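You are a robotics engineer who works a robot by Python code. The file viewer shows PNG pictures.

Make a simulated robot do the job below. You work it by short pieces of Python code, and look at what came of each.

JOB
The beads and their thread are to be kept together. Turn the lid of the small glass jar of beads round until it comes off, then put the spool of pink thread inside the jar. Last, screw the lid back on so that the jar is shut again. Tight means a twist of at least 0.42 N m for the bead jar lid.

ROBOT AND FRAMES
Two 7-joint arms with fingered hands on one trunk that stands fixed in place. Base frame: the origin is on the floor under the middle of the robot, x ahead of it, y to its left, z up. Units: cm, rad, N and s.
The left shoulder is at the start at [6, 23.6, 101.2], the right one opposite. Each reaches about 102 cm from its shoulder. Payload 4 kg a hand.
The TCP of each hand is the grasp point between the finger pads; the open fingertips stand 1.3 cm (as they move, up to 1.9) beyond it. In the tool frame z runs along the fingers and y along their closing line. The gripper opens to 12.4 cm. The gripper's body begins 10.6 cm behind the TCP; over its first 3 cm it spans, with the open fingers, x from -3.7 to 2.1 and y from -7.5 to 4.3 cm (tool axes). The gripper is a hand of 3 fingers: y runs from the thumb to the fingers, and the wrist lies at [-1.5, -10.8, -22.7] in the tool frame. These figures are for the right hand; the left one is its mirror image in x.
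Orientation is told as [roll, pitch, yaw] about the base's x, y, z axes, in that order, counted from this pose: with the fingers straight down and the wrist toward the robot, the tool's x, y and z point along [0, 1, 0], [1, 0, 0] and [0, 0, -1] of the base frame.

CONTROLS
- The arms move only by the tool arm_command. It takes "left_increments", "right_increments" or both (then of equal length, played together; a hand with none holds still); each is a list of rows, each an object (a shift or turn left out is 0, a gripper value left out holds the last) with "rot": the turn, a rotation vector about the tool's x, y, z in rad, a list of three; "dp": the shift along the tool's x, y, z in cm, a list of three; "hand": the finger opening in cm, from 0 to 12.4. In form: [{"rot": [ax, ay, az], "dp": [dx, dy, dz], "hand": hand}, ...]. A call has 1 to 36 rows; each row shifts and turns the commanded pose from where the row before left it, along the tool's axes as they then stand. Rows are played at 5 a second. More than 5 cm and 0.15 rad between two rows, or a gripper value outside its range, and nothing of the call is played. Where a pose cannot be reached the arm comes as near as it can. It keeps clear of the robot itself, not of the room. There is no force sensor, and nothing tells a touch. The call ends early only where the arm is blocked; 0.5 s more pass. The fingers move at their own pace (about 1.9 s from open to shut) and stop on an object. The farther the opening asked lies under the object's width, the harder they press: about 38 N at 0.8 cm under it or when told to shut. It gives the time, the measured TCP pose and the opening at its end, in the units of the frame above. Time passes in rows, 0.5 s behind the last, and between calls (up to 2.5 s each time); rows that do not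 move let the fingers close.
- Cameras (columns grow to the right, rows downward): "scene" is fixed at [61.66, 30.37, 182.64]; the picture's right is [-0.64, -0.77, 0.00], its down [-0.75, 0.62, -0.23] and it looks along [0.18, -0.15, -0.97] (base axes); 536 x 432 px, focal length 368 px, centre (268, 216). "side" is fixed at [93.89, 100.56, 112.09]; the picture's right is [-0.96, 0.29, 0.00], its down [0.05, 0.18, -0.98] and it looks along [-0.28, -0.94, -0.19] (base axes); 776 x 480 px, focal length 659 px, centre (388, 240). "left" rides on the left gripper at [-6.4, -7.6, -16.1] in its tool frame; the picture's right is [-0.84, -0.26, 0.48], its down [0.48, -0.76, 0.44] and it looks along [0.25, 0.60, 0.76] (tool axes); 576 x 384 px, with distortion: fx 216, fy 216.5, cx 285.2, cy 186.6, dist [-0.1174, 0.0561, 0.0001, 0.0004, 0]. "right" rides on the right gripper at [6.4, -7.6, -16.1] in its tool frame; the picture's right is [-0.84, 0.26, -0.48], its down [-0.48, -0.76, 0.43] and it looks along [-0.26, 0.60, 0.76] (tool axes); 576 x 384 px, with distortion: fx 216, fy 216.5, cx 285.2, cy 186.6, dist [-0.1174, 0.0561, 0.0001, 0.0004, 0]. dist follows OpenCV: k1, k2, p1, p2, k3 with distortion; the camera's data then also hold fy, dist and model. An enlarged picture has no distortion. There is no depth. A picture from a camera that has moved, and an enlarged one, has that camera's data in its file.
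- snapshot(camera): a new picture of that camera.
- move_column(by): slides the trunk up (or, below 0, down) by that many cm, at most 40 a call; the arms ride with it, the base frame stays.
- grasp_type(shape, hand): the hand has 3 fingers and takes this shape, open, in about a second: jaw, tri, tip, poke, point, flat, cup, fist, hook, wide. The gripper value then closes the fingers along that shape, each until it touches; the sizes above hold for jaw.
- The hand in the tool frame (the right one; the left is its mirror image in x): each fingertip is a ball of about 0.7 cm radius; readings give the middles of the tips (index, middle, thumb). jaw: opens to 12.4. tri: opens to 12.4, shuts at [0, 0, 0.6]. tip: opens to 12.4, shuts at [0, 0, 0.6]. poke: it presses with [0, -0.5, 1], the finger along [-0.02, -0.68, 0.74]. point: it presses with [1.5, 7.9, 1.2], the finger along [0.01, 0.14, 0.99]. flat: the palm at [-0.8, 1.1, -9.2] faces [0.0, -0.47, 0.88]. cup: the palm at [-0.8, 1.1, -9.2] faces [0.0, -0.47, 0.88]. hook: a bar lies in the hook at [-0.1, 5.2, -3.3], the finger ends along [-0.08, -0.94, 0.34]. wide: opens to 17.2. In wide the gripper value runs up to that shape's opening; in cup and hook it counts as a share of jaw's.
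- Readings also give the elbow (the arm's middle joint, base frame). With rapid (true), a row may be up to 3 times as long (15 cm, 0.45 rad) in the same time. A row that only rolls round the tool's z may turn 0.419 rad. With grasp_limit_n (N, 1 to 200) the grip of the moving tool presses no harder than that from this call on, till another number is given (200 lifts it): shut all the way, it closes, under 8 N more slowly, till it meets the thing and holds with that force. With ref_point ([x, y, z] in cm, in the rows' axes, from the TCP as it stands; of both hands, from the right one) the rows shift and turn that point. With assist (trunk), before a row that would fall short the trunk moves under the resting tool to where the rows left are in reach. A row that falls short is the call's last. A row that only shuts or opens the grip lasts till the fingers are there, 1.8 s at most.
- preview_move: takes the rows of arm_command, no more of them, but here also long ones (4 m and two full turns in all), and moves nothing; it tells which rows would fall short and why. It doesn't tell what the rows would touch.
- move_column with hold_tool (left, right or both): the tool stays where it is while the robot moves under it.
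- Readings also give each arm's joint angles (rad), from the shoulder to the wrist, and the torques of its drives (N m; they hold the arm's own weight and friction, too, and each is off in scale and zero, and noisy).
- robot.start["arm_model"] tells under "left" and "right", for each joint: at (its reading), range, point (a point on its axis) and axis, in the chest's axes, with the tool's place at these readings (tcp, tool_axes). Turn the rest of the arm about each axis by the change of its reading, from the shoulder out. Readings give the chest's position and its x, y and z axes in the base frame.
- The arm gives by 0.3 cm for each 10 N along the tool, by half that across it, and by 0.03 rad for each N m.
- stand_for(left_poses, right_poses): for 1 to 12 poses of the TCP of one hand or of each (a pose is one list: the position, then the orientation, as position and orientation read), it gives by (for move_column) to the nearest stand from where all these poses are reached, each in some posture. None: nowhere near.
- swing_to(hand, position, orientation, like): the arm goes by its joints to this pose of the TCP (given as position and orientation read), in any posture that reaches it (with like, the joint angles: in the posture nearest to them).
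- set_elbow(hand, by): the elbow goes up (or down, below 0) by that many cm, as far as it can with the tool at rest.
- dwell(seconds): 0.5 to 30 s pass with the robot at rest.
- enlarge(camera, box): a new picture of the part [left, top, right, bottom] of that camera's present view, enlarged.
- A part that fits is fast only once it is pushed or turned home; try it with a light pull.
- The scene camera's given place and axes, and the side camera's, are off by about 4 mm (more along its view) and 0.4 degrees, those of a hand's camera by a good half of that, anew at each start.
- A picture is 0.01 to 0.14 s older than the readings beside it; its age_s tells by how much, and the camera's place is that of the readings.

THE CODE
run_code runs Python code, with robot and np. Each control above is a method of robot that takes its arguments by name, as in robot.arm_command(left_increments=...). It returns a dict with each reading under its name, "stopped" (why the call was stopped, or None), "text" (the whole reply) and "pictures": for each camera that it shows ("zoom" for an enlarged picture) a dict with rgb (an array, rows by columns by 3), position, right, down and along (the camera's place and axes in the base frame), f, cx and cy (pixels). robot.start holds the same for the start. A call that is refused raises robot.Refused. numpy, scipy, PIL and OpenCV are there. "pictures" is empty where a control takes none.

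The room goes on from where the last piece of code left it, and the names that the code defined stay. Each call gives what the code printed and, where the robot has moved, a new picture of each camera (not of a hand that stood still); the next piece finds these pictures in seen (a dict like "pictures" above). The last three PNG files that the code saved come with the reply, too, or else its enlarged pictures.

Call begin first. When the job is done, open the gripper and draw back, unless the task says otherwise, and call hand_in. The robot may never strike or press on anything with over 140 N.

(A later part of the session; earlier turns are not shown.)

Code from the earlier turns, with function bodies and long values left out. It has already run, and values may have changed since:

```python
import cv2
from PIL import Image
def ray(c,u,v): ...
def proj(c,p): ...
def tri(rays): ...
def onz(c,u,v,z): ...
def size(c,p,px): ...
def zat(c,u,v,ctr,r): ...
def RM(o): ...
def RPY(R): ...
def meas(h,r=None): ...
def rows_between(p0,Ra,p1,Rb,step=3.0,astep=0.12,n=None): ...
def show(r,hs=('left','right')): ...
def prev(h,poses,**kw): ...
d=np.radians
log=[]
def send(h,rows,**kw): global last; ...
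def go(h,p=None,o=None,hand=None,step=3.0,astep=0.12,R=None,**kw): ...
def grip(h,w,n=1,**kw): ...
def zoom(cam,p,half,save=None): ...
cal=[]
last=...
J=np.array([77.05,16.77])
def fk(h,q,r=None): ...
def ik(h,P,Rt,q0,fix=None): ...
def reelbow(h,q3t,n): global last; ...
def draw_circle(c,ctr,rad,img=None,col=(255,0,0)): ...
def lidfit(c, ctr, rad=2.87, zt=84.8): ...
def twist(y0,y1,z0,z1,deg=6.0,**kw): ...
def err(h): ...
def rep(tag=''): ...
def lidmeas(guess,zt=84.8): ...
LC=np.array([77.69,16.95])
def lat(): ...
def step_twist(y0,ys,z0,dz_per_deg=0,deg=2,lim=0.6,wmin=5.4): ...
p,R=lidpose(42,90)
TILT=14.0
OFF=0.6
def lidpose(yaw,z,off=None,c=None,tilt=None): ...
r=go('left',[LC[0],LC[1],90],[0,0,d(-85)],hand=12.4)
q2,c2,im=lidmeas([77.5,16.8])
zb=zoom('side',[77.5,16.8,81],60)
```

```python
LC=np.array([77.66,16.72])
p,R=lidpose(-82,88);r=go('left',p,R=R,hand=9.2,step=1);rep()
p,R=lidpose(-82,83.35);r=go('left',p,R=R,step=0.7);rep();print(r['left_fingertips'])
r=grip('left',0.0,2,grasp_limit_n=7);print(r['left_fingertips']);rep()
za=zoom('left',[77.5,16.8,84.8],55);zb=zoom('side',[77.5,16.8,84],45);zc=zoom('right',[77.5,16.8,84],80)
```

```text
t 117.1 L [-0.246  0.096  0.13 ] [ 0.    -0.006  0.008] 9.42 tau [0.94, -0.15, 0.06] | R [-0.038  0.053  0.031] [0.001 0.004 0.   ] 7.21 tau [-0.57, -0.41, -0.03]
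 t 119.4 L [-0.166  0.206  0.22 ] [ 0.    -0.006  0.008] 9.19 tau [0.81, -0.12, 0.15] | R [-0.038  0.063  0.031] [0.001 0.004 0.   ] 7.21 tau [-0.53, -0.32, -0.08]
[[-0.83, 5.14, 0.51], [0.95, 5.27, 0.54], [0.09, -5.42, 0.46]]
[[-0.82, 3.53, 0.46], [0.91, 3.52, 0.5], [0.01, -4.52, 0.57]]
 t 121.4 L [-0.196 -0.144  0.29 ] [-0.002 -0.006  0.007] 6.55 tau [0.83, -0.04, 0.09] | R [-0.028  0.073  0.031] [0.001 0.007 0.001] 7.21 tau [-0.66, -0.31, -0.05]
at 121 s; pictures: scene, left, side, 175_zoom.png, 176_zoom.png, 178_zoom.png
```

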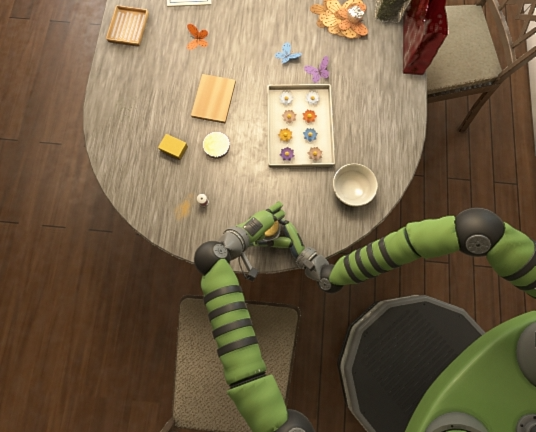

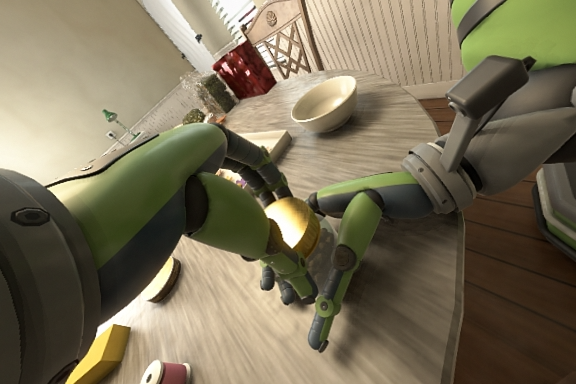

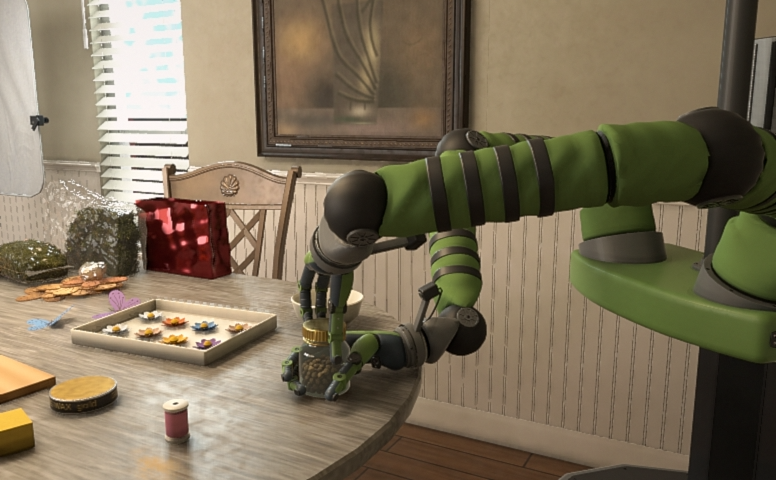

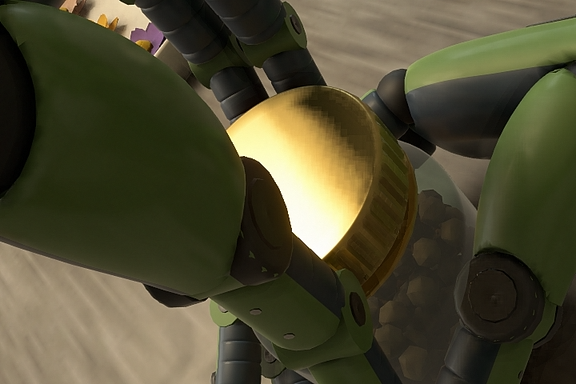

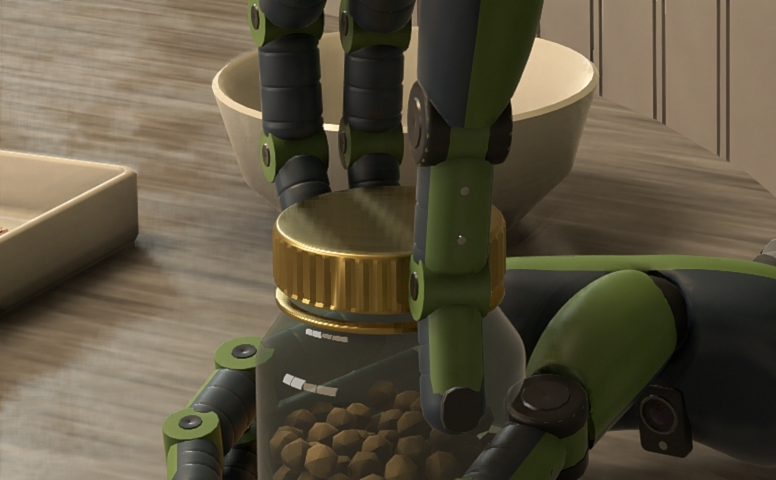

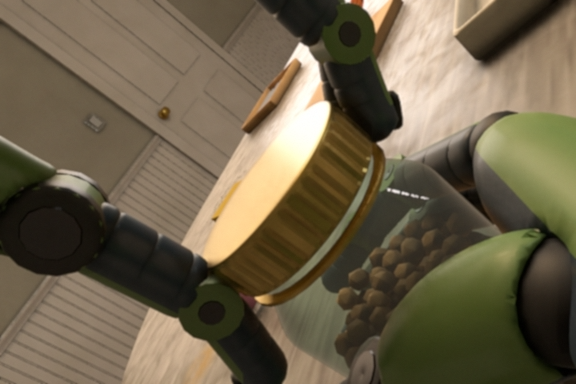

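```python
r=grip('left',5.0,4,grasp_limit_n=200);print(r['left_fingertips']);rep()
zc0=zoom('right',[77.5,16.8,84],80)
ya,zl=step_twist(-82,[-79,-76,-73,-70,-67,-64,-61],83.35,wmin=5.5)
zb=zoom('side',[77.5,16.8,84],45);zc=zoom('right',[77.5,16.8,84],80)
```

```text
[[-0.94, 3.44, 0.57], [0.84, 3.56, 0.6], [-0.06, -3.89, 0.78]]
 t 122.6 L [-0.196 -0.114  0.28 ] [-0.01  -0.007  0.006] 6.02 tau [1.02, -0.4, 0.09] | R [-0.008  0.023  0.051] [0.009 0.007 0.   ] 7.26 tau [-1.05, -0.06, -0.28]
-79 L [-0.306 -0.099  0.25 ] yaw -0.004 | R [-0.058  0.053  0.041] yaw 0.005 w 7.22 7.21 lat 0.51 [[-1.03, 3.38, 0.52], [0.96, 3.66, 0.56], [0.18, -3.79, 0.75]] [1.0, -0.12, 0.22]
-76 L [-0.285 -0.112  0.25 ] yaw -0.014 | R [-0.108  0.033  0.021] yaw 0.012 w 7.21 7.21 lat 0.2 [[-1.03, 3.38, 0.52], [0.76, 3.49, 0.54], [0.18, -3.79, 0.75]] [0.84, -0.26, 0.36]
-73 L [-0.215 -0.074  0.21 ] yaw -0.017 | R [-0.148  0.063  0.021] yaw 0.018 w 7.21 7.2 lat 0.36 [[-1.04, 3.29, 0.42], [0.76, 3.49, 0.54], [0.05, -3.76, 0.75]] [1.09, -0.46, 0.55]
-70 L [-0.185 -0.014  0.14 ] yaw -0.021 | R [-0.308  0.143 -0.039] yaw 0.014 w 7.21 7.13 lat 0.36 [[-0.93, 3.33, 0.45], [0.74, 3.53, 0.61], [0.07, -3.91, 0.8]] [1.22, 0.06, 0.79]
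-67 L [-0.156  0.018  0.29 ] yaw -0.022 | R [-0.348  0.143 -0.009] yaw 0.016 w 6.02 7.12 lat 0.22 [[-0.93, 3.33, 0.45], [0.84, 3.45, 0.5], [-0.22, -4.03, 0.83]] [1.12, 0.39, 0.75]
-64 L [-0.247  0.001  0.17 ] yaw -0.023 | R [-0.338  0.133 -0.009] yaw 0.019 w 5.95 7.12 lat 0.47 [[-0.93, 3.33, 0.45], [0.91, 3.59, 0.66], [0.1, -3.92, 0.71]] [1.05, 0.09, 0.77]
-61 L [-0.219 -0.025  0.17 ] yaw -0.022 | R [-0.358  0.183 -0.029] yaw 0.021 w 5.92 7.18 lat 0.47 [[-0.93, 3.33, 0.45], [0.91, 3.59, 0.66], [0.13, -4.02, 0.68]] [1.13, 0.1, 0.77]
at 129 s; pictures: scene, left, side, 182_zoom.png, 190_zoom.png, 192_zoom.png
```

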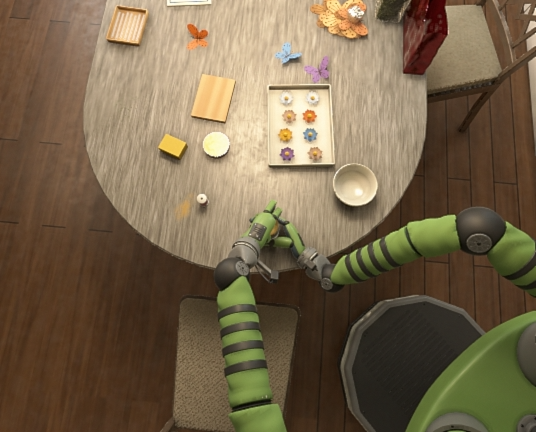

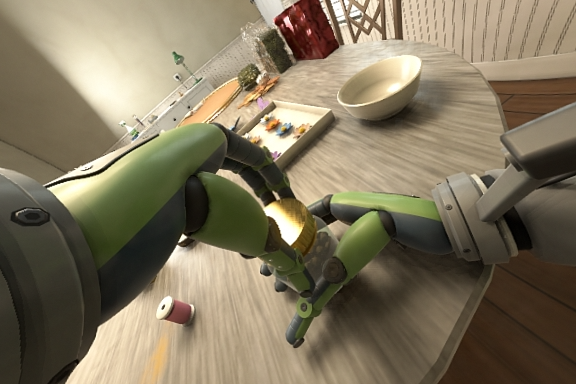

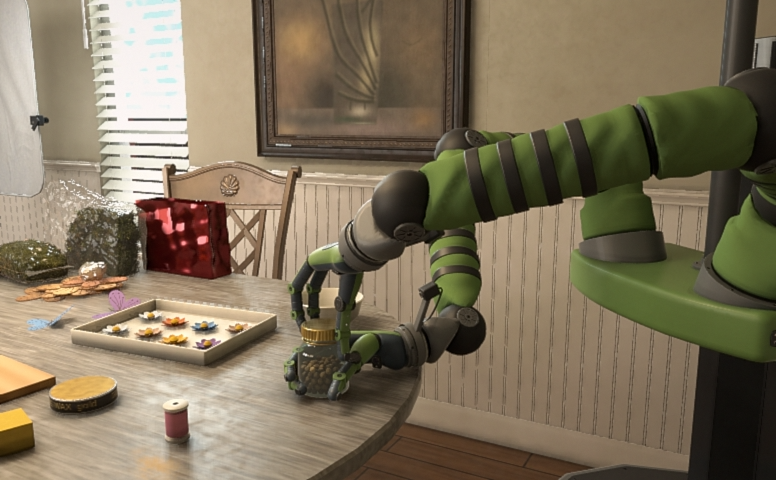

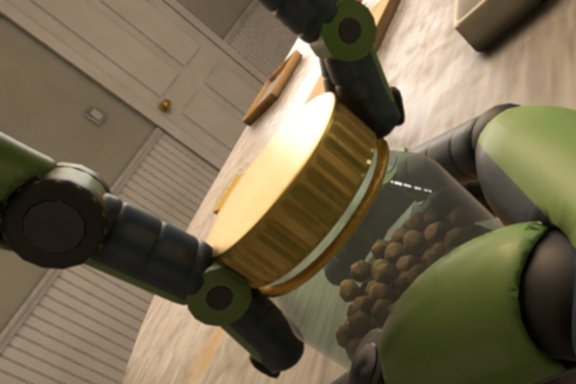

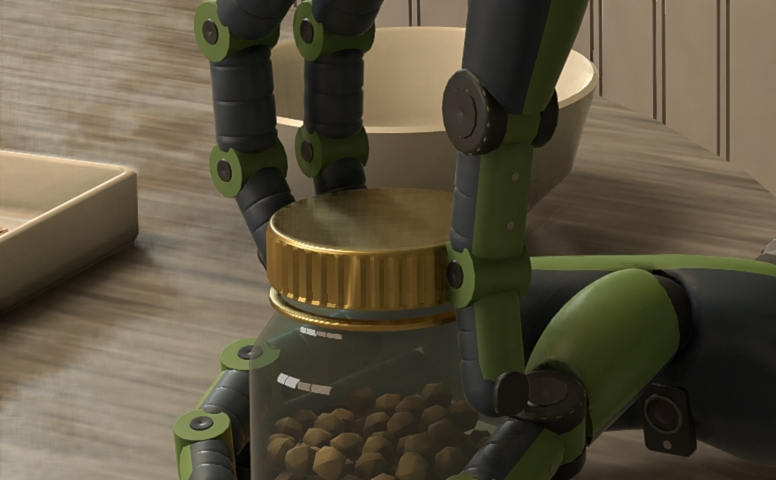

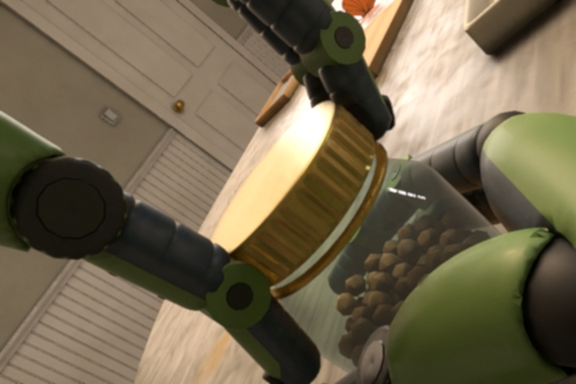

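```python
import glob,os
from scipy.ndimage import map_coordinates
print(sorted(glob.glob('*zoom.png'))[-12:])
def unwrap(c,img,ctr,rad,z0,z1,a0=10,a1=150,da=0.15,dz=0.0125):
    A,Z=np.meshgrid(np.radians(np.arange(a1,a0,-da)),np.arange(z1,z0,-dz))
    P=np.c_[ctr[0]+rad*np.cos(A.ravel()),ctr[1]+rad*np.sin(A.ravel()),Z.ravel()]
    uv=proj(c,P)
    return np.stack([map_coordinates(img[...,k].astype(float),[uv[:,1]-.5,uv[:,0]-.5],order=3) for k in range(3)],-1).reshape(*A.shape,3).clip(0,255).astype(np.uint8)[:,::-1]
out=[]
for f,ul in [('147_zoom.png',276),('159_zoom.png',284),('176_zoom.png',273),('190_zoom.png',266.5)]:
    img=np.array(Image.open(f).convert('RGB'))
    ctr=onz(zb,ul+116.5,220,84.7)
    s=unwrap(zb,img,ctr,2.88,83.2,84.8)
    out.append((s.astype(float)*1.5).clip(0,255).astype(np.uint8))
Image.fromarray(np.vstack(out)).save('a.png')
out=[np.array(Image.open(f).convert('RGB'))[360:480,240:540] for f in ('147_zoom.png','159_zoom.png','176_zoom.png','190_zoom.png')]
Image.fromarray((np.vstack(out)*1.8).clip(0,255).astype(np.uint8)).resize((600,960)).save('b.png')
```

```text
[]
Traceback (most recent call last):
  File "code29", line 12, in <module>
    img=np.array(Image.open(f).convert('RGB'))
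                 ~~~~~~~~~~^^^
FileNotFoundError: [Errno 2] No such file or directory: '147_zoom.png'
at 129 s; pictures: none, as the robot has not moved
```

```python
def sidez(): return robot.enlarge(camera='side',box=[262,310,392,390])['pictures']['zoom']
S=[sidez()]
for y in (-58,-55,-52):
    ya,zl=step_twist(ya,[y],83.35,wmin=5.5);S.append(sidez())
Image.fromarray(S[-1]['rgb']).save('c.png')
def strips(S,ctr):
    o1=[(unwrap(s,s['rgb'],ctr,2.88,83.2,84.8).astype(float)*1.5).clip(0,255).astype(np.uint8) for s in S]
    o2=[(unwrap(s,s['rgb'],ctr,2.8,77.5,80,dz=0.016).astype(float)*1.8).clip(0,255).astype(np.uint8) for s in S]
    Image.fromarray(np.vstack(o1)).save('a.png');Image.fromarray(np.vstack(o2)).save('b.png')
strips(S,[77.75,17.3])
```

```text
-58 L [-0.282 -0.099  0.28 ] yaw -0.018 | R [-0.258  0.073  0.051] yaw 0.021 w 5.91 7.18 lat 0.54 [[-0.95, 3.29, 0.63], [0.91, 3.59, 0.66], [0.13, -4.02, 0.68]] [1.03, 0.25, 0.87]
-55 L [-0.206 -0.051  0.28 ] yaw -0.017 | R [-0.218  0.073  0.051] yaw 0.019 w 5.84 7.18 lat 0.45 [[-0.92, 3.34, 0.67], [0.91, 3.59, 0.66], [-0.05, -3.93, 0.74]] [0.98, 0.19, 0.73]
-52 L [-0.211 -0.033  0.29 ] yaw -0.011 | R [-0.218  0.063  0.051] yaw 0.014 w 5.81 7.18 lat 0.45 [[-0.86, 3.34, 0.59], [0.91, 3.59, 0.66], [-0.27, -3.89, 0.83]] [0.84, 0.69, 0.65]
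at 131 s; pictures: scene, left, side, c.png, a.png, b.png
```

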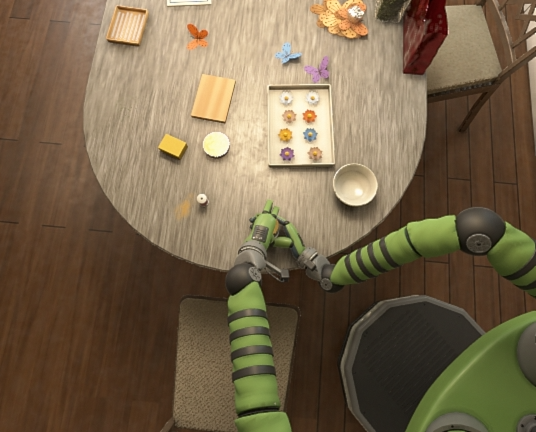

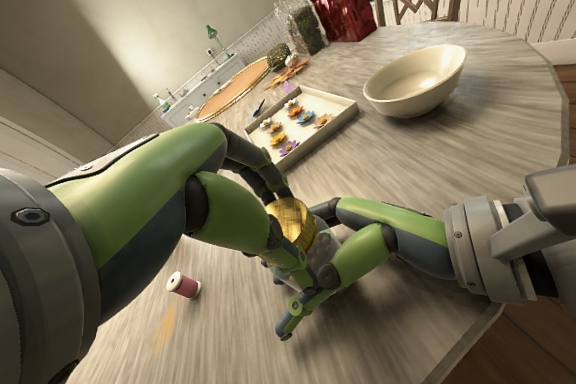

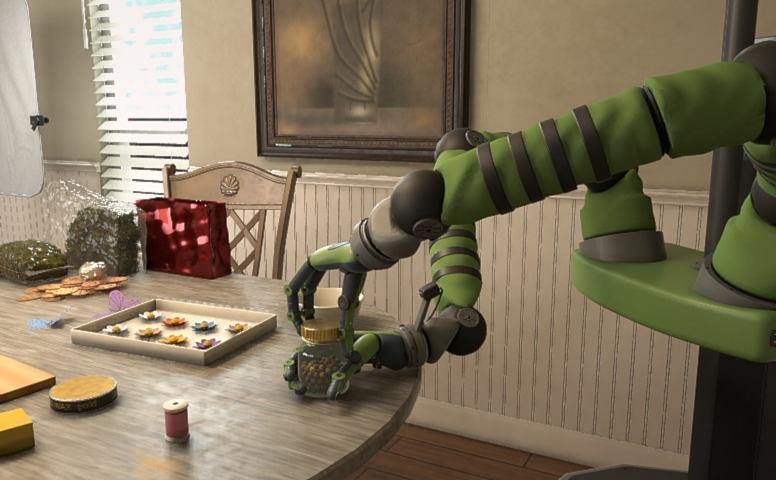

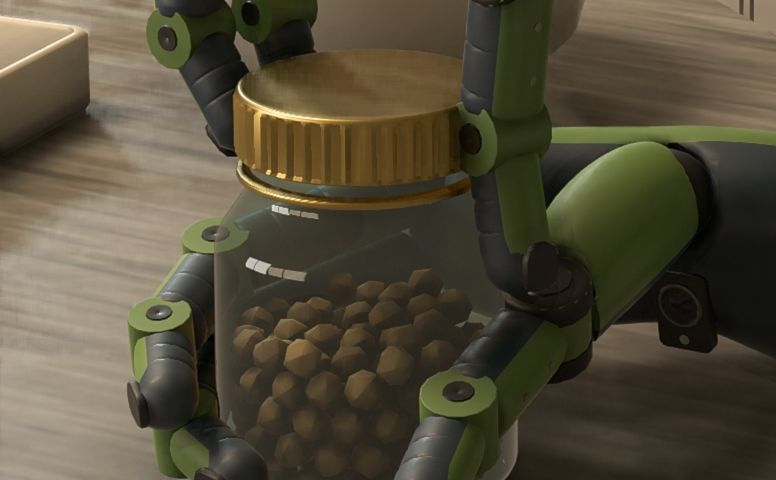

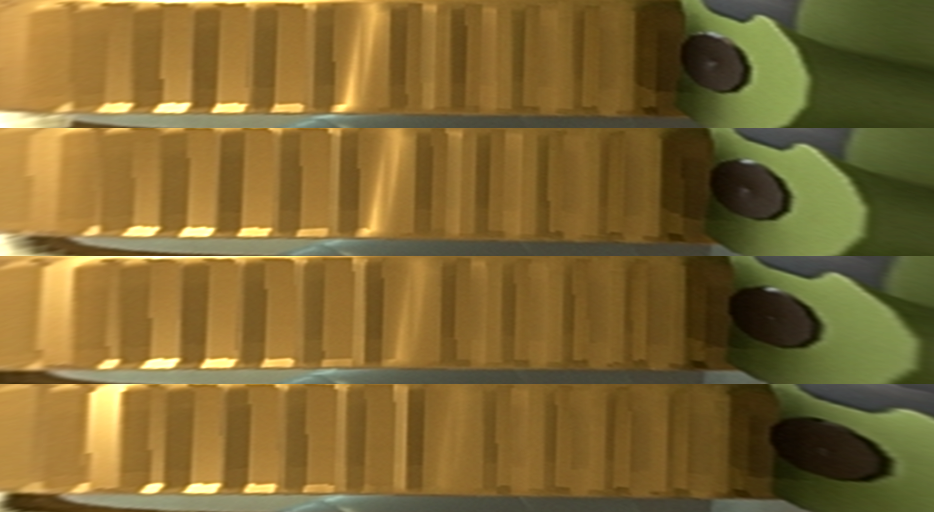

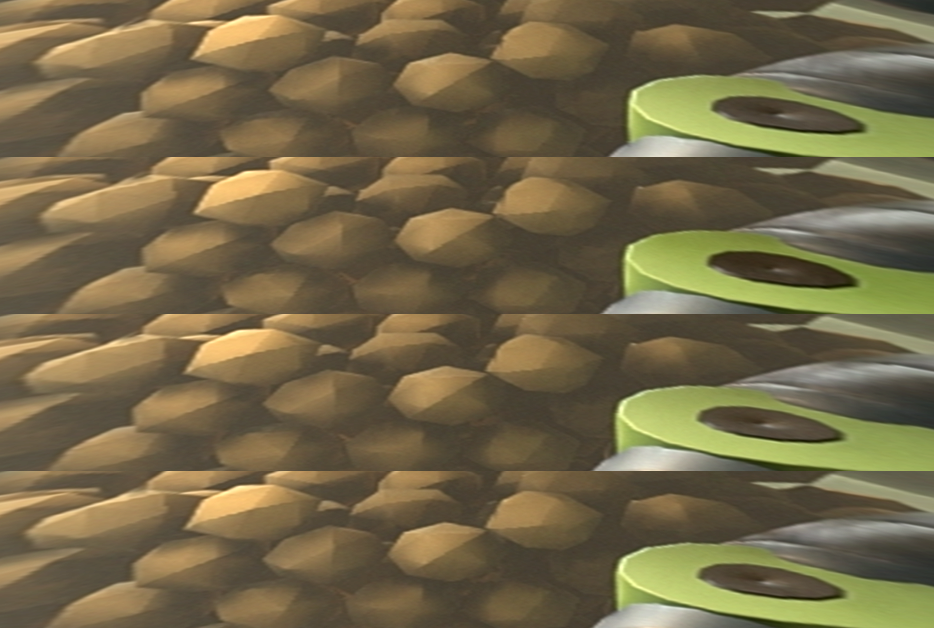

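```python
ya,zl=step_twist(ya,[-48,-44],83.35,wmin=5.5);S=[sidez()]
r=grip('left',8.6,2);rep()
TILT=12.0;OFF=0.45
r=twist(-44,-90,83.5,83.5,deg=6);rep()
r=grip('left',0.0,1,grasp_limit_n=7)
r=grip('left',5.0,2,grasp_limit_n=25);print(r['left_fingertips']);rep()
S.append(sidez())
ya,zl=step_twist(-90,[-84,-72,-58,-44],83.5,dz_per_deg=0.3/360,deg=4,lim=0.8,wmin=5.4);S.append(sidez())
Image.fromarray(np.hstack([s['rgb'][:,150:600] for s in S])).save('a.png')
zc=zoom('right',[77.5,16.8,84],80);Image.fromarray(zc['rgb']).save('b.png')
```

```text
-48 L [-0.119  0.014  0.22 ] yaw -0.006 | R [-0.308  0.143 -0.089] yaw 0.009 w 5.76 7.18 lat 0.04 [[-0.83, 3.57, 0.66], [0.91, 3.59, 0.66], [-0.36, -3.78, 0.76]] [0.87, 0.96, 0.55]
-44 L [-0.118 -0.027  0.35 ] yaw 0.0 | R [-0.298  0.173 -0.119] yaw 0.001 w 5.74 7.18 lat 0.25 [[-0.63, 3.42, 0.62], [0.88, 3.56, 0.65], [-0.2, -3.76, 0.74]] [0.6, 0.89, 0.43]
 t 134.4 L [-0.248 -0.137  0.2  ] [-0.006 -0.001  0.003] 8.77 tau [0.24, -0.56, 0.13] | R [-0.078  0.043  0.021] [ 0.003 -0.001  0.   ] 7.18 tau [-0.96, -0.83, 0.04]
 t 136.6 L [-0.27 -0.01  0.16] [-0.003  0.003  0.002] 8.71 tau [0.85, 0.11, 0.16] | R [-0.068  0.043  0.041] [ 0.003 -0.001  0.   ] 7.19 tau [-1.13, -0.66, 0.04]
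[[-0.89, 2.92, 0.48], [0.86, 3.35, 0.6], [0.06, -4.29, 0.71]]
 t 139.5 L [-0.27 -0.11  0.18] [-0.008  0.003  0.001] 6.92 tau [0.54, -0.32, -0.01] | R [-0.028  0.063  0.041] [0.003 0.003 0.   ] 7.19 tau [-0.8, -0.9, -0.06]
-84 L [-0.403 -0.088  0.115] yaw -0.002 | R [-0.038  0.133 -0.009] yaw 0.003 w 6.91 7.19 lat 1.03 [[-0.93, 2.74, 0.46], [0.81, 3.31, 0.54], [0.16, -4.32, 0.71]] [0.15, -0.61, 0.03]
halt
at 140 s; pictures: scene, left, side, a.png, b.png
```

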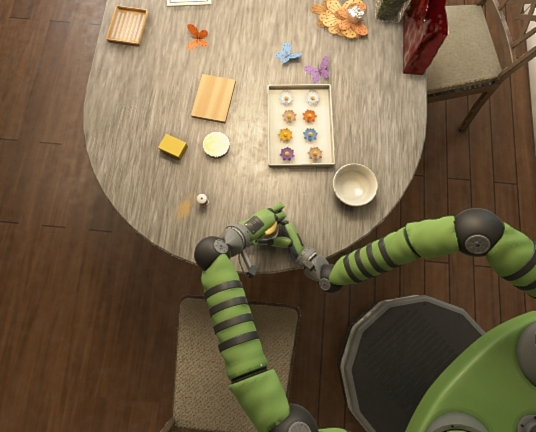

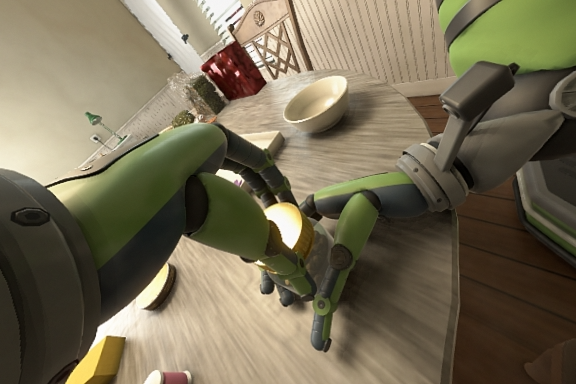

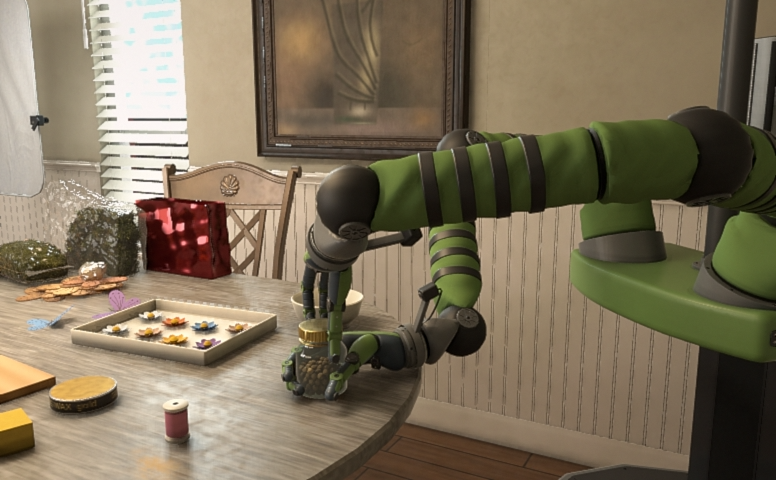

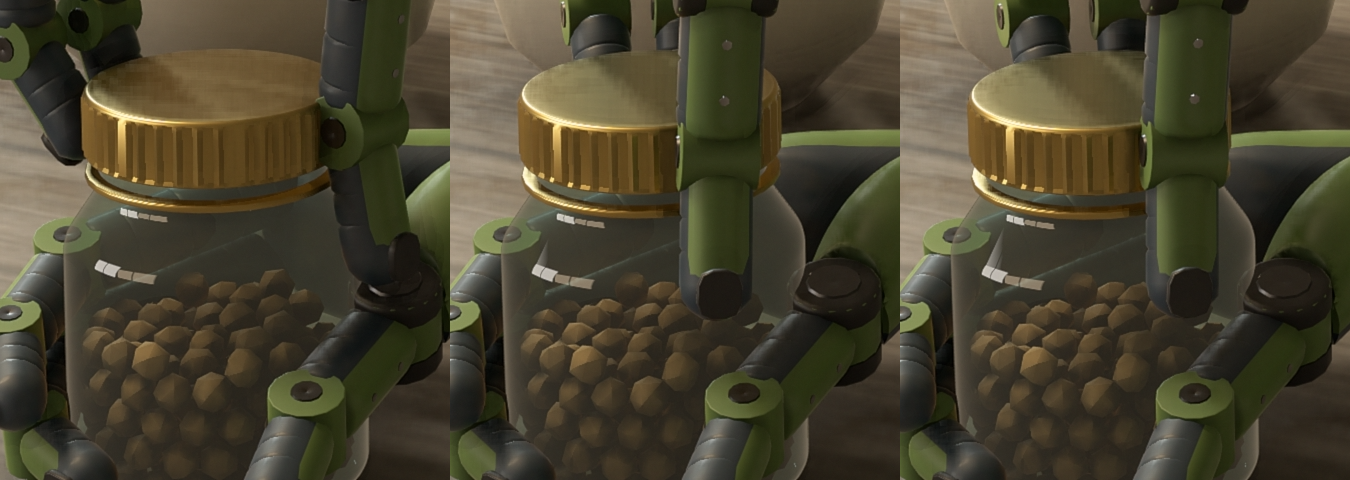

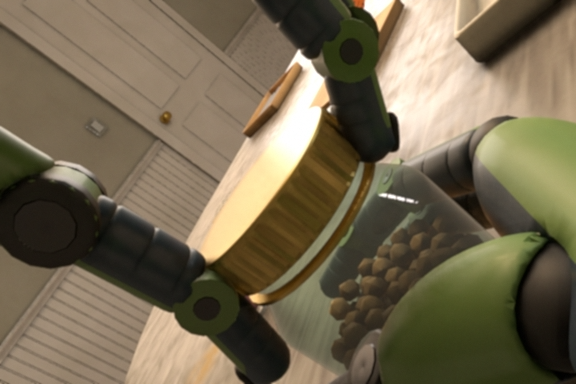

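```python
r=grip('left',9.0,2,grasp_limit_n=200)
p,R=lidpose(-84,89);r=go('left',p,R=R,step=1.2)
r=go('left',[LC[0],LC[1],90],[0,0,d(-60)],hand=12.4);rep()
q2,c2,im0=lidmeas([78,17]);s0=robot.enlarge(camera='side',box=[255,312,400,402])['pictures']['zoom']
r=grip('right',0.0,4,grasp_limit_n=2);rep();print(r['right_fingertips'])
s1=robot.enlarge(camera='side',box=[255,312,400,402])['pictures']['zoom']
q2,c2,im1=lidmeas([77.7,17])
r=grip('right',0.0,4,grasp_limit_n=12)
r=grip('right',0.0,4,grasp_limit_n=200);rep();print(r['right_fingertips'])
q2,c2,im2=lidmeas([77.7,17]);s2=robot.enlarge(camera='side',box=[255,312,400,402])['pictures']['zoom']
Image.fromarray(np.hstack([s['rgb'][:,170:580] for s in (s0,s1,s2)])).save('a.png')
Image.fromarray(np.hstack([i[:,120:500] for i in (im0,im1,im2)])).save('b.png')
```

```text
t 145.2 L [-0.13  0.02  0.16] [-0.001 -0.002  0.006] 11.67 tau [0.42, -0.44, 0.11] | R [-0.048  0.073  0.001] [ 0.001  0.    -0.001] 7.19 tau [-0.77, -0.64, -0.05]
lid [78.066 16.962] resid 0.009 rel to tcp [0.536 0.222] => cmd [78.196 16.942]
 t 146.9 L [-0.13  0.    0.18] [-0.001 -0.002  0.003] 11.67 tau [0.48, -0.4, 0.12] | R [-0.048  0.053 -0.019] [ 0.001  0.    -0.001] 7.5 tau [-1.05, -0.73, 0.04]
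[[0.77, 5.15, 0.52], [-0.86, 2.51, 0.48], [-0.05, -4.73, 0.56]]
lid [77.443 17.074] resid 0.313 rel to tcp [-0.087  0.354] => cmd [77.573 17.074]
 t 149.1 L [-0.13  0.    0.18] [-0.001 -0.002  0.003] 11.67 tau [0.46, -0.37, 0.12] | R [0.102 0.113 0.011] [-0.    -0.003 -0.001] 7.04 tau [-0.48, -0.31, -0.02]
[[0.69, 3.55, 0.3], [-0.84, 2.2, 0.37], [-0.06, -3.05, 0.98]]
lid [77.364 16.887] resid 0.2 rel to tcp [-0.166  0.167] => cmd [77.494 16.887]
at 149 s; pictures: scene, left, side, a.png, b.png
```

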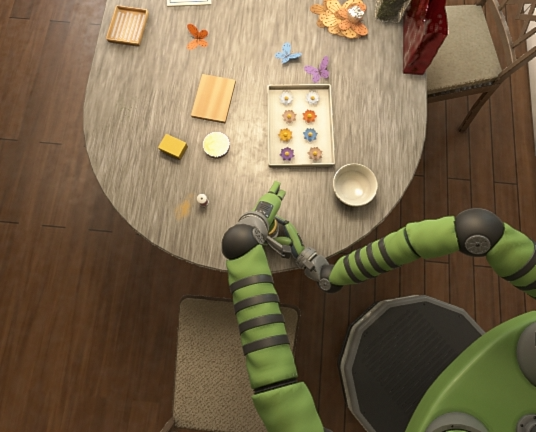

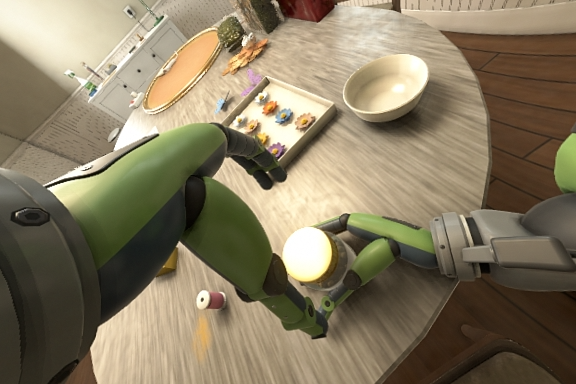

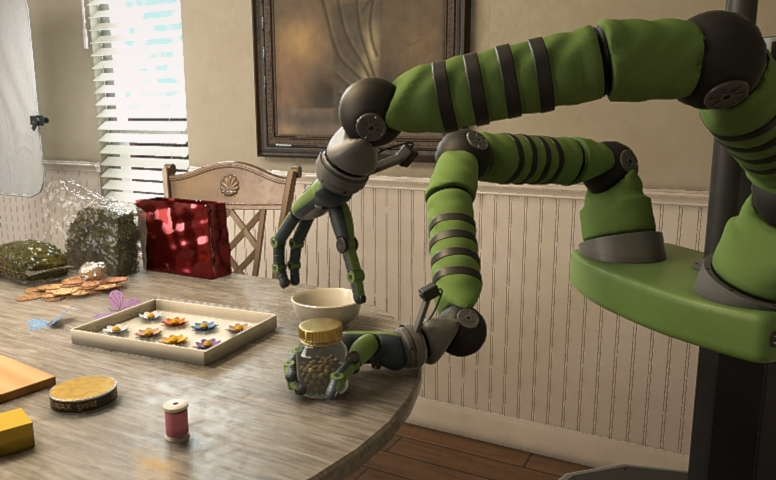

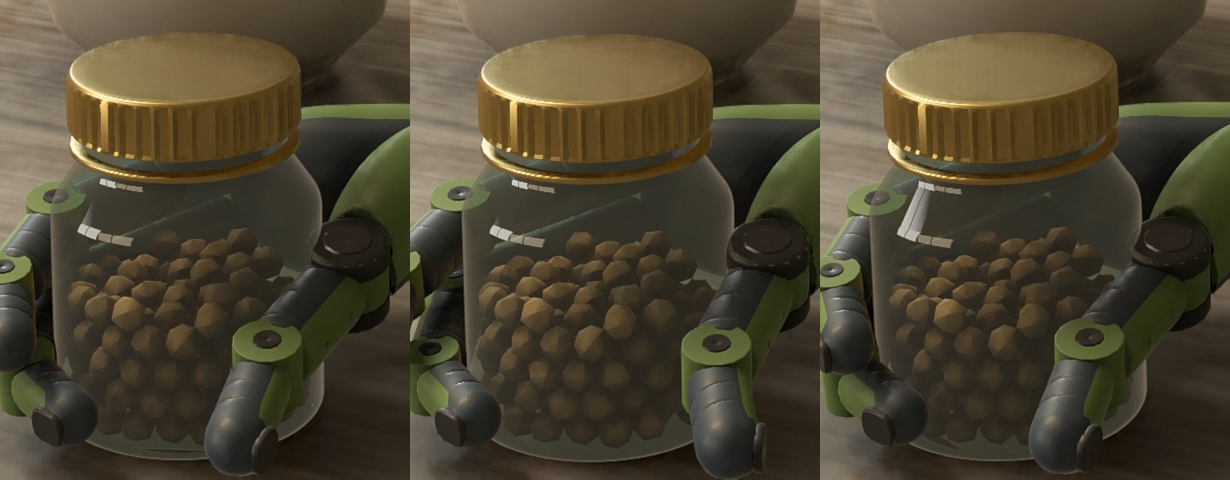

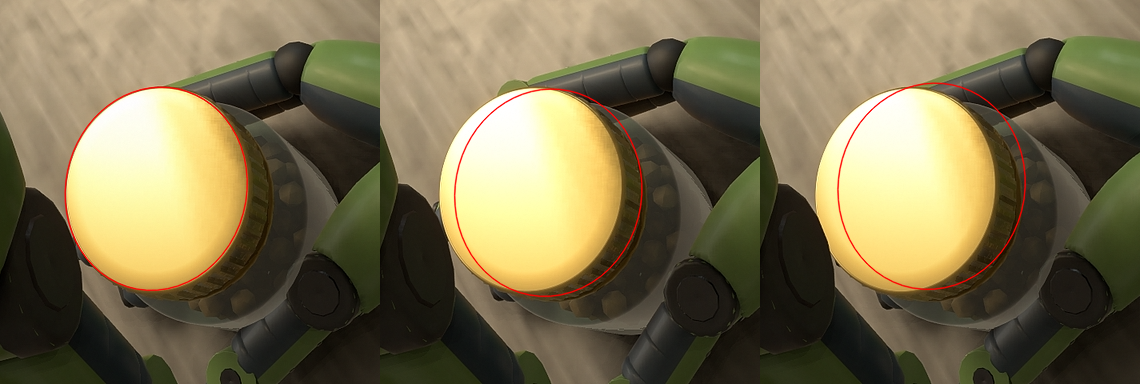

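```python
def lidfit(c,ctr,rad=2.87,zt=84.8,span=1.2):
    img=cv2.GaussianBlur(np.sqrt(c['rgb'].astype(np.float32)),(0,0),1.0)
    gx=cv2.Sobel(img,cv2.CV_32F,1,0);gy=cv2.Sobel(img,cv2.CV_32F,0,1)
    ctr=np.array(ctr[:2],float)
    aw=ctr-c['position'][:2];a=np.arctan2(aw[1],aw[0])+np.radians(np.arange(-90,91,3));U=np.c_[np.cos(a),np.sin(a)]
    def score(x):
        uv=proj(c,np.c_[x+rad*U,np.full(len(a),zt)])
        t=np.gradient(uv,axis=0);n=np.c_[t[:,1],-t[:,0]];n/=np.linalg.norm(n,axis=1)[:,None]
        g=0
        for k in range(3):
            g=g+(map_coordinates(gx[...,k],[uv[:,1]-.5,uv[:,0]-.5],order=1)*n[:,0]+map_coordinates(gy[...,k],[uv[:,1]-.5,uv[:,0]-.5],order=1)*n[:,1])**2
        return np.mean(g**0.25)
    for sp,st in((span,0.06),(0.08,0.01)):
        G=np.arange(-sp,sp+1e-6,st);best=max(((score(ctr+[i,j]),i,j) for i in G for j in G));ctr=ctr+best[1:]
    return ctr,best[0]
for (p,R),c in cal:
    q,e=lidfit(c,J);print(q,e,R.T@(np.r_[q-[77.06,16.75],0]))
r=grip('right',0.0,4,grasp_limit_n=2)
r=grip('right',0.0,5,grasp_limit_n=16);rep();print(r['right_fingertips'])
q2,c2,im2=lidmeas([78,17]);s2=robot.enlarge(camera='side',box=[255,312,400,402])['pictures']['zoom']
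Image.fromarray(s2['rgb']).save('a.png');Image.fromarray(im2).save('b.png')
```

```text
[77.22 17.05] 3.1137321752144564 [ 0.3    0.16  -0.001]
[77.33 16.62] 3.7299427648641705 [0.227 0.196 0.002]
[76.9  17.02] 2.6657067986597394 [ 0.224  0.219 -0.   ]
 t 153.7 L [-0.13  0.01  0.19] [-0.001 -0.002  0.003] 11.67 tau [0.49, -0.34, 0.11] | R [-0.018  0.013  0.081] [ 0.001 -0.001 -0.001] 6.05 tau [-0.42, -0.47, -0.04]
[[0.8, 3.98, 0.4], [-0.87, 2.36, 0.52], [0.03, -3.87, 0.77]]
lid [78.151 17.161] resid 3.899 rel to tcp [0.621 0.431] => cmd [78.281 17.151]
at 155 s; pictures: scene, right, side, a.png, b.png
```

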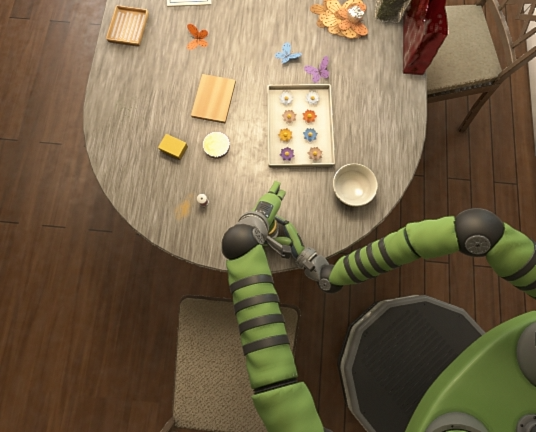

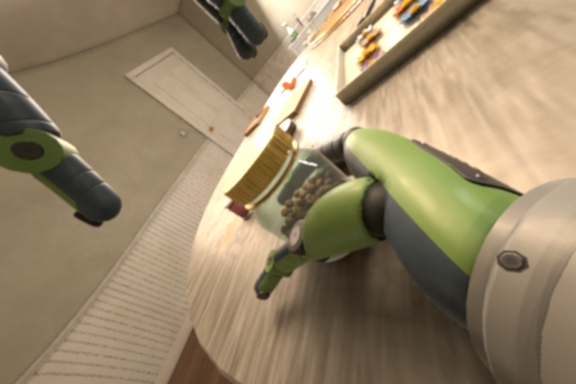

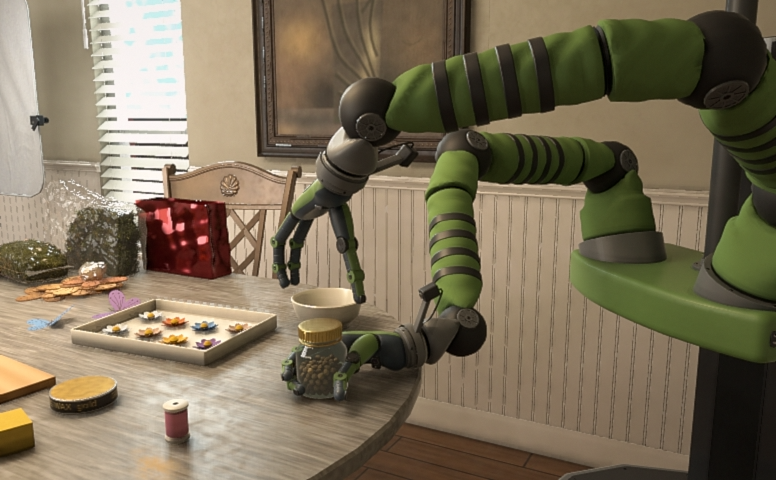

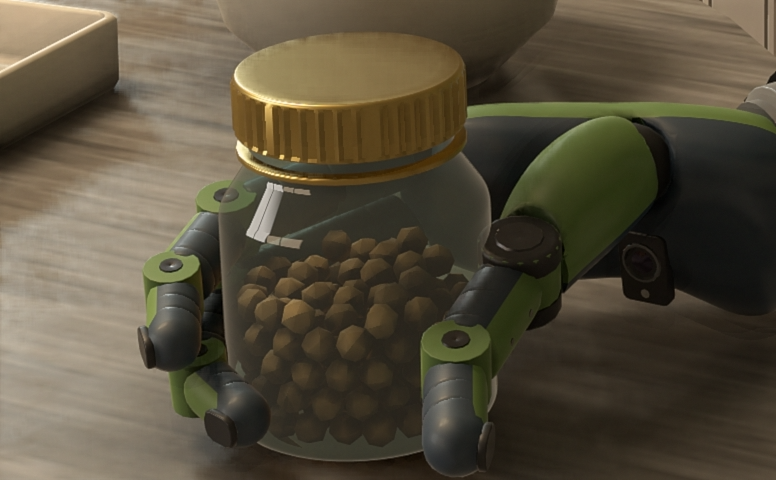

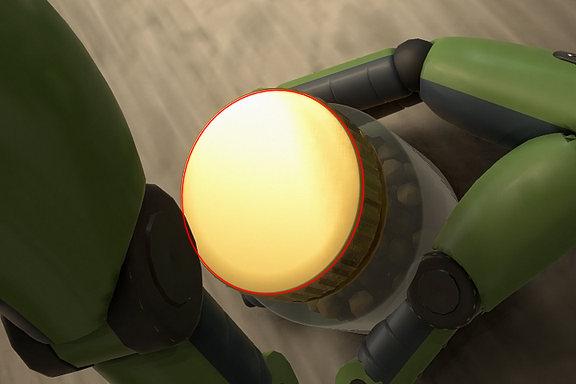

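```python
r=grip('right',0.0,3,grasp_limit_n=2)
r=grip('right',10.5,3,grasp_limit_n=200);rep()
q2,c2,im2=lidmeas([78,17]);s0=robot.enlarge(camera='side',box=[255,312,400,402])['pictures']['zoom']
J=q2.copy()
r=grip('right',12.4,2)
oR=[d(87),0,d(45-90)];RR=RM(oR)
PR=np.array([J[0],J[1],79.9])+RR[:,2]*3.8-RR[:,1]*1.5+[0.05,0,0]
print(PR)
r=go('right',PR,oR,step=0.5,astep=0.03);rep()
r=grip('right',0.0,6,grasp_limit_n=5);print(r['right_fingertips']);rep()
r=grip('right',0.0,6,grasp_limit_n=20);print(r['right_fingertips']);rep()
q2,c2,im2=lidmeas(J);s2=robot.enlarge(camera='side',box=[255,312,400,402])['pictures']['zoom']
Image.fromarray(np.hstack([s0['rgb'][:,100:600],s2['rgb'][:,100:]])).save('a.png');Image.fromarray(im2).save('b.png')
zb=robot.enlarge(camera='side',box=[330,290,500,400])['pictures']['zoom'];Image.fromarray(zb['rgb']).save('c.png')
```

```text
t 160.5 L [-0.13  0.    0.18] [-0.001 -0.002  0.003] 11.67 tau [0.49, -0.35, 0.12] | R [0.002 0.113 0.041] [ 0.001  0.002 -0.001] 10.43 tau [-0.82, -0.71, 0.02]
lid [77.931 17.191] resid 4.637 rel to tcp [0.401 0.471] => cmd [78.061 17.191]
[79.604 20.935 79.701]
 t 168.8 L [-0.18 -0.06  0.14] [-0.    -0.004  0.003] 11.67 tau [0.42, -0.27, 0.08] | R [-0.134  0.015  0.209] [0.003 0.006 0.   ] 11.59 tau [-0.79, -0.47, 0.06]
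[[0.88, 3.72, 0.5], [-0.92, 2.21, 0.41], [0.03, -4.93, 0.59]]
 t 172.6 L [-0.16 -0.06  0.14] [-0.    -0.004  0.003] 11.67 tau [0.46, -0.36, 0.09] | R [-0.124  0.045  0.259] [ 0.003  0.005 -0.002] 6.83 tau [-0.89, -0.26, 0.09]
[[0.77, 3.28, 0.3], [-0.88, 2.12, 0.48], [-0.01, -4.13, 0.84]]
 t 173.9 L [-0.17 -0.08  0.14] [-0.    -0.004  0.003] 11.67 tau [0.48, -0.4, 0.1] | R [-0.104  0.095  0.259] [ 0.004  0.005 -0.002] 6.83 tau [-0.49, -0.33, 0.0]
lid [77.902 17.212] resid 4.522 rel to tcp [0.412 0.572] => cmd [78.072 17.292]
at 176 s; pictures: scene, right, side, a.png, b.png, c.png
```

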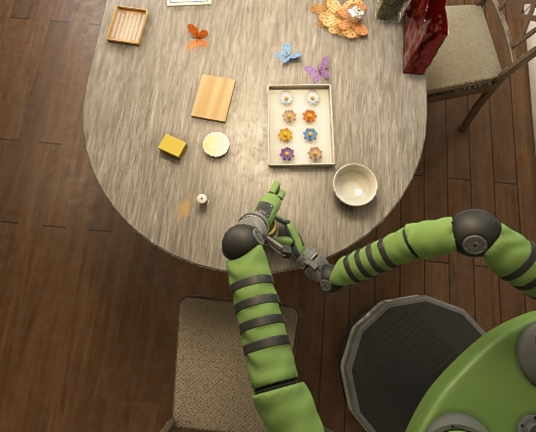

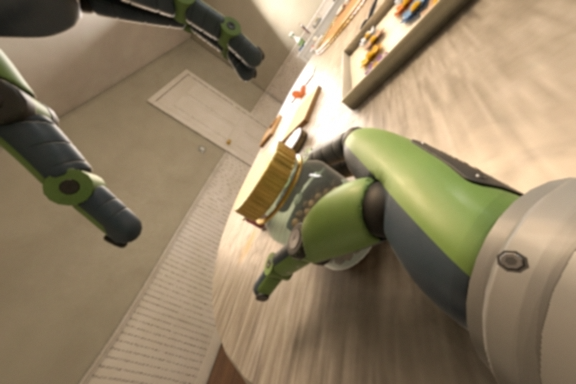

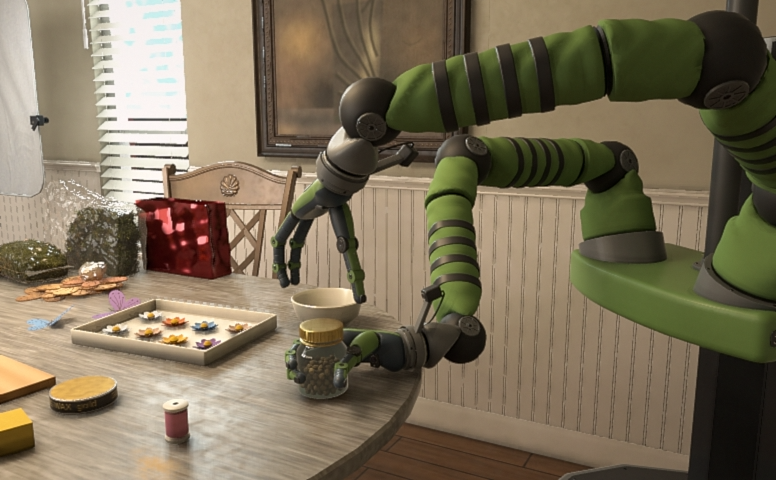

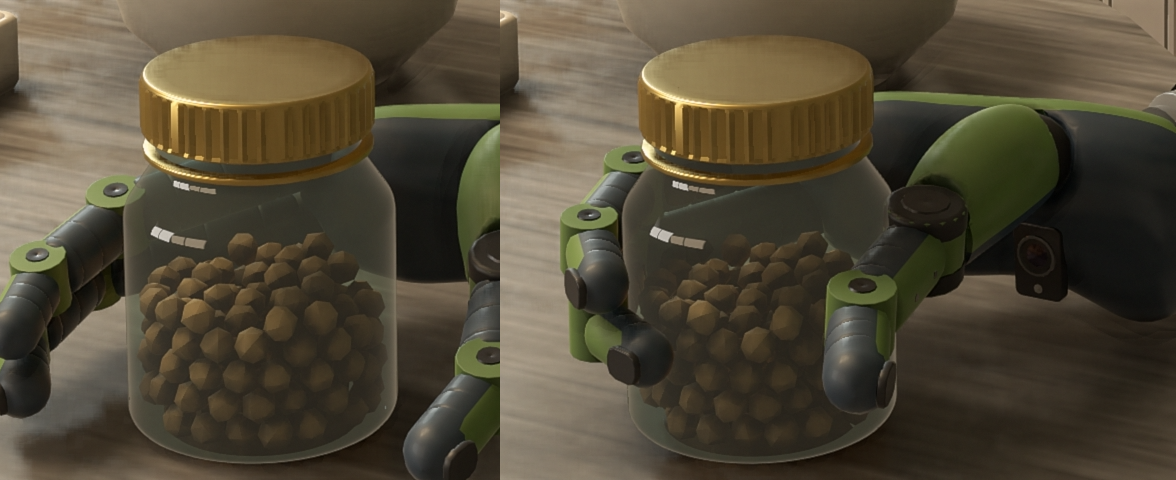

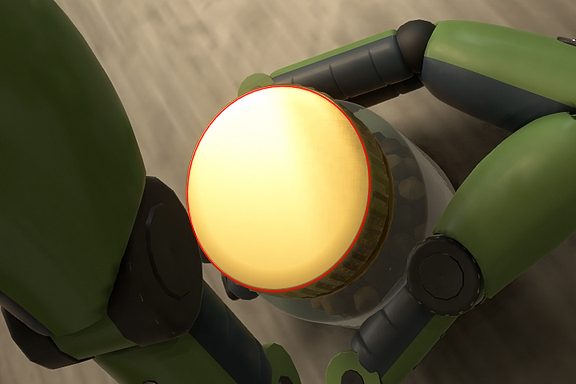

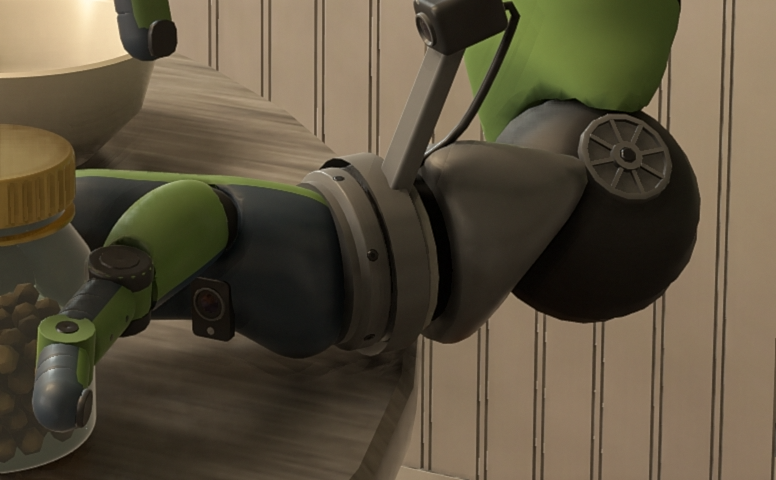

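```python
print([l['right_joint torques'] for l in log[-7:]])
LC=np.array([78.09,17.22]);total=0
zl=83.5
p,R=lidpose(-90,88);r=go('left',p,R=R,hand=8.8,step=1)
p,R=lidpose(-90,zl);r=go('left',p,R=R,step=0.9);rep()
r=grip('left',0.0,1,grasp_limit_n=7);print(r['left_fingertips'])
r=grip('left',5.0,2,grasp_limit_n=20);print(r['left_fingertips'],lat());rep()
S=[sidez()]
ya,zl=step_twist(-90,[-84,-72,-58,-45],zl,dz_per_deg=0.3/360,deg=4,lim=0.8,wmin=5.4);S.append(sidez())
Image.fromarray(np.hstack([s['rgb'][:,150:650] for s in S])).save('a.png')
zc=zoom('right',[78,17.2,84],80);Image.fromarray(zc['rgb']).save('b.png')
```

```text
[[-8.01, -26.29, 8.19, -3.29, -0.42, -0.47, -0.04], [-8.45, -26.8, 8.93, -3.81, -0.84, -0.52, 0.07], [-8.36, -27.29, 8.92, -3.99, -0.82, -0.71, 0.02], [-8.37, -27.41, 8.92, -4.0, -0.85, -0.71, 0.03], [-6.57, -23.05, 6.52, -4.94, -0.79, -0.47, 0.06], [-5.6, -22.04, 5.12, -4.74, -0.89, -0.26, 0.09], [-5.45, -21.24, 4.73, -4.58, -0.49, -0.33, 0.0]]
 t 181.6 L [-0.31  0.04  0.22] [-0.002 -0.     0.003] 8.82 tau [0.89, -0.02, 0.15] | R [-0.194  0.125  0.319] [ 0.004 -0.003 -0.001] 6.67 tau [-0.36, -0.31, 0.05]
[[-0.81, 3.65, 0.5], [0.83, 3.66, 0.48], [-0.05, -4.47, 0.6]]
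[[-0.78, 3.51, 0.52], [0.94, 3.54, 0.55], [-0.02, -3.96, 0.76]] 0.05416666666666711
 t 184.2 L [-0.36 -0.01  0.22] [-0.006 -0.001  0.   ] 6.4 tau [0.88, -0.38, 0.09] | R [-0.204  0.175  0.299] [0.006 0.002 0.003] 6.64 tau [-0.66, -0.22, -0.09]
-84 L [-0.333 -0.008  0.205] yaw 0.001 | R [0.066 0.165 0.209] yaw 0.004 w 6.39 6.64 lat 0.05 [[-0.78, 3.51, 0.52], [0.94, 3.54, 0.55], [0.12, -3.96, 0.68]] [0.69, -0.33, 0.05]
-72 L [-0.241 -0.068  0.195] yaw 0.001 | R [0.016 0.165 0.169] yaw 0.003 w 6.37 6.71 lat 0.05 [[-0.78, 3.51, 0.52], [0.94, 3.54, 0.55], [-0.04, -4.04, 0.73]] [0.44, -0.63, 0.08]
-58 L [-0.242 -0.112  0.103] yaw -0.003 | R [-0.024  0.205  0.229] yaw -0.001 w 6.31 6.71 lat 0.05 [[-0.78, 3.51, 0.52], [0.94, 3.54, 0.55], [0.11, -4.19, 0.72]] [0.04, -0.21, 0.13]
-45 L [-0.252 -0.078  0.202] yaw -0.001 | R [0.006 0.115 0.259] yaw -0.001 w 6.21 6.7 lat 0.05 [[-0.78, 3.51, 0.52], [0.94, 3.54, 0.55], [0.08, -4.19, 0.55]] [0.24, -0.28, 0.15]
at 189 s; pictures: scene, left, side, a.png, b.png
```

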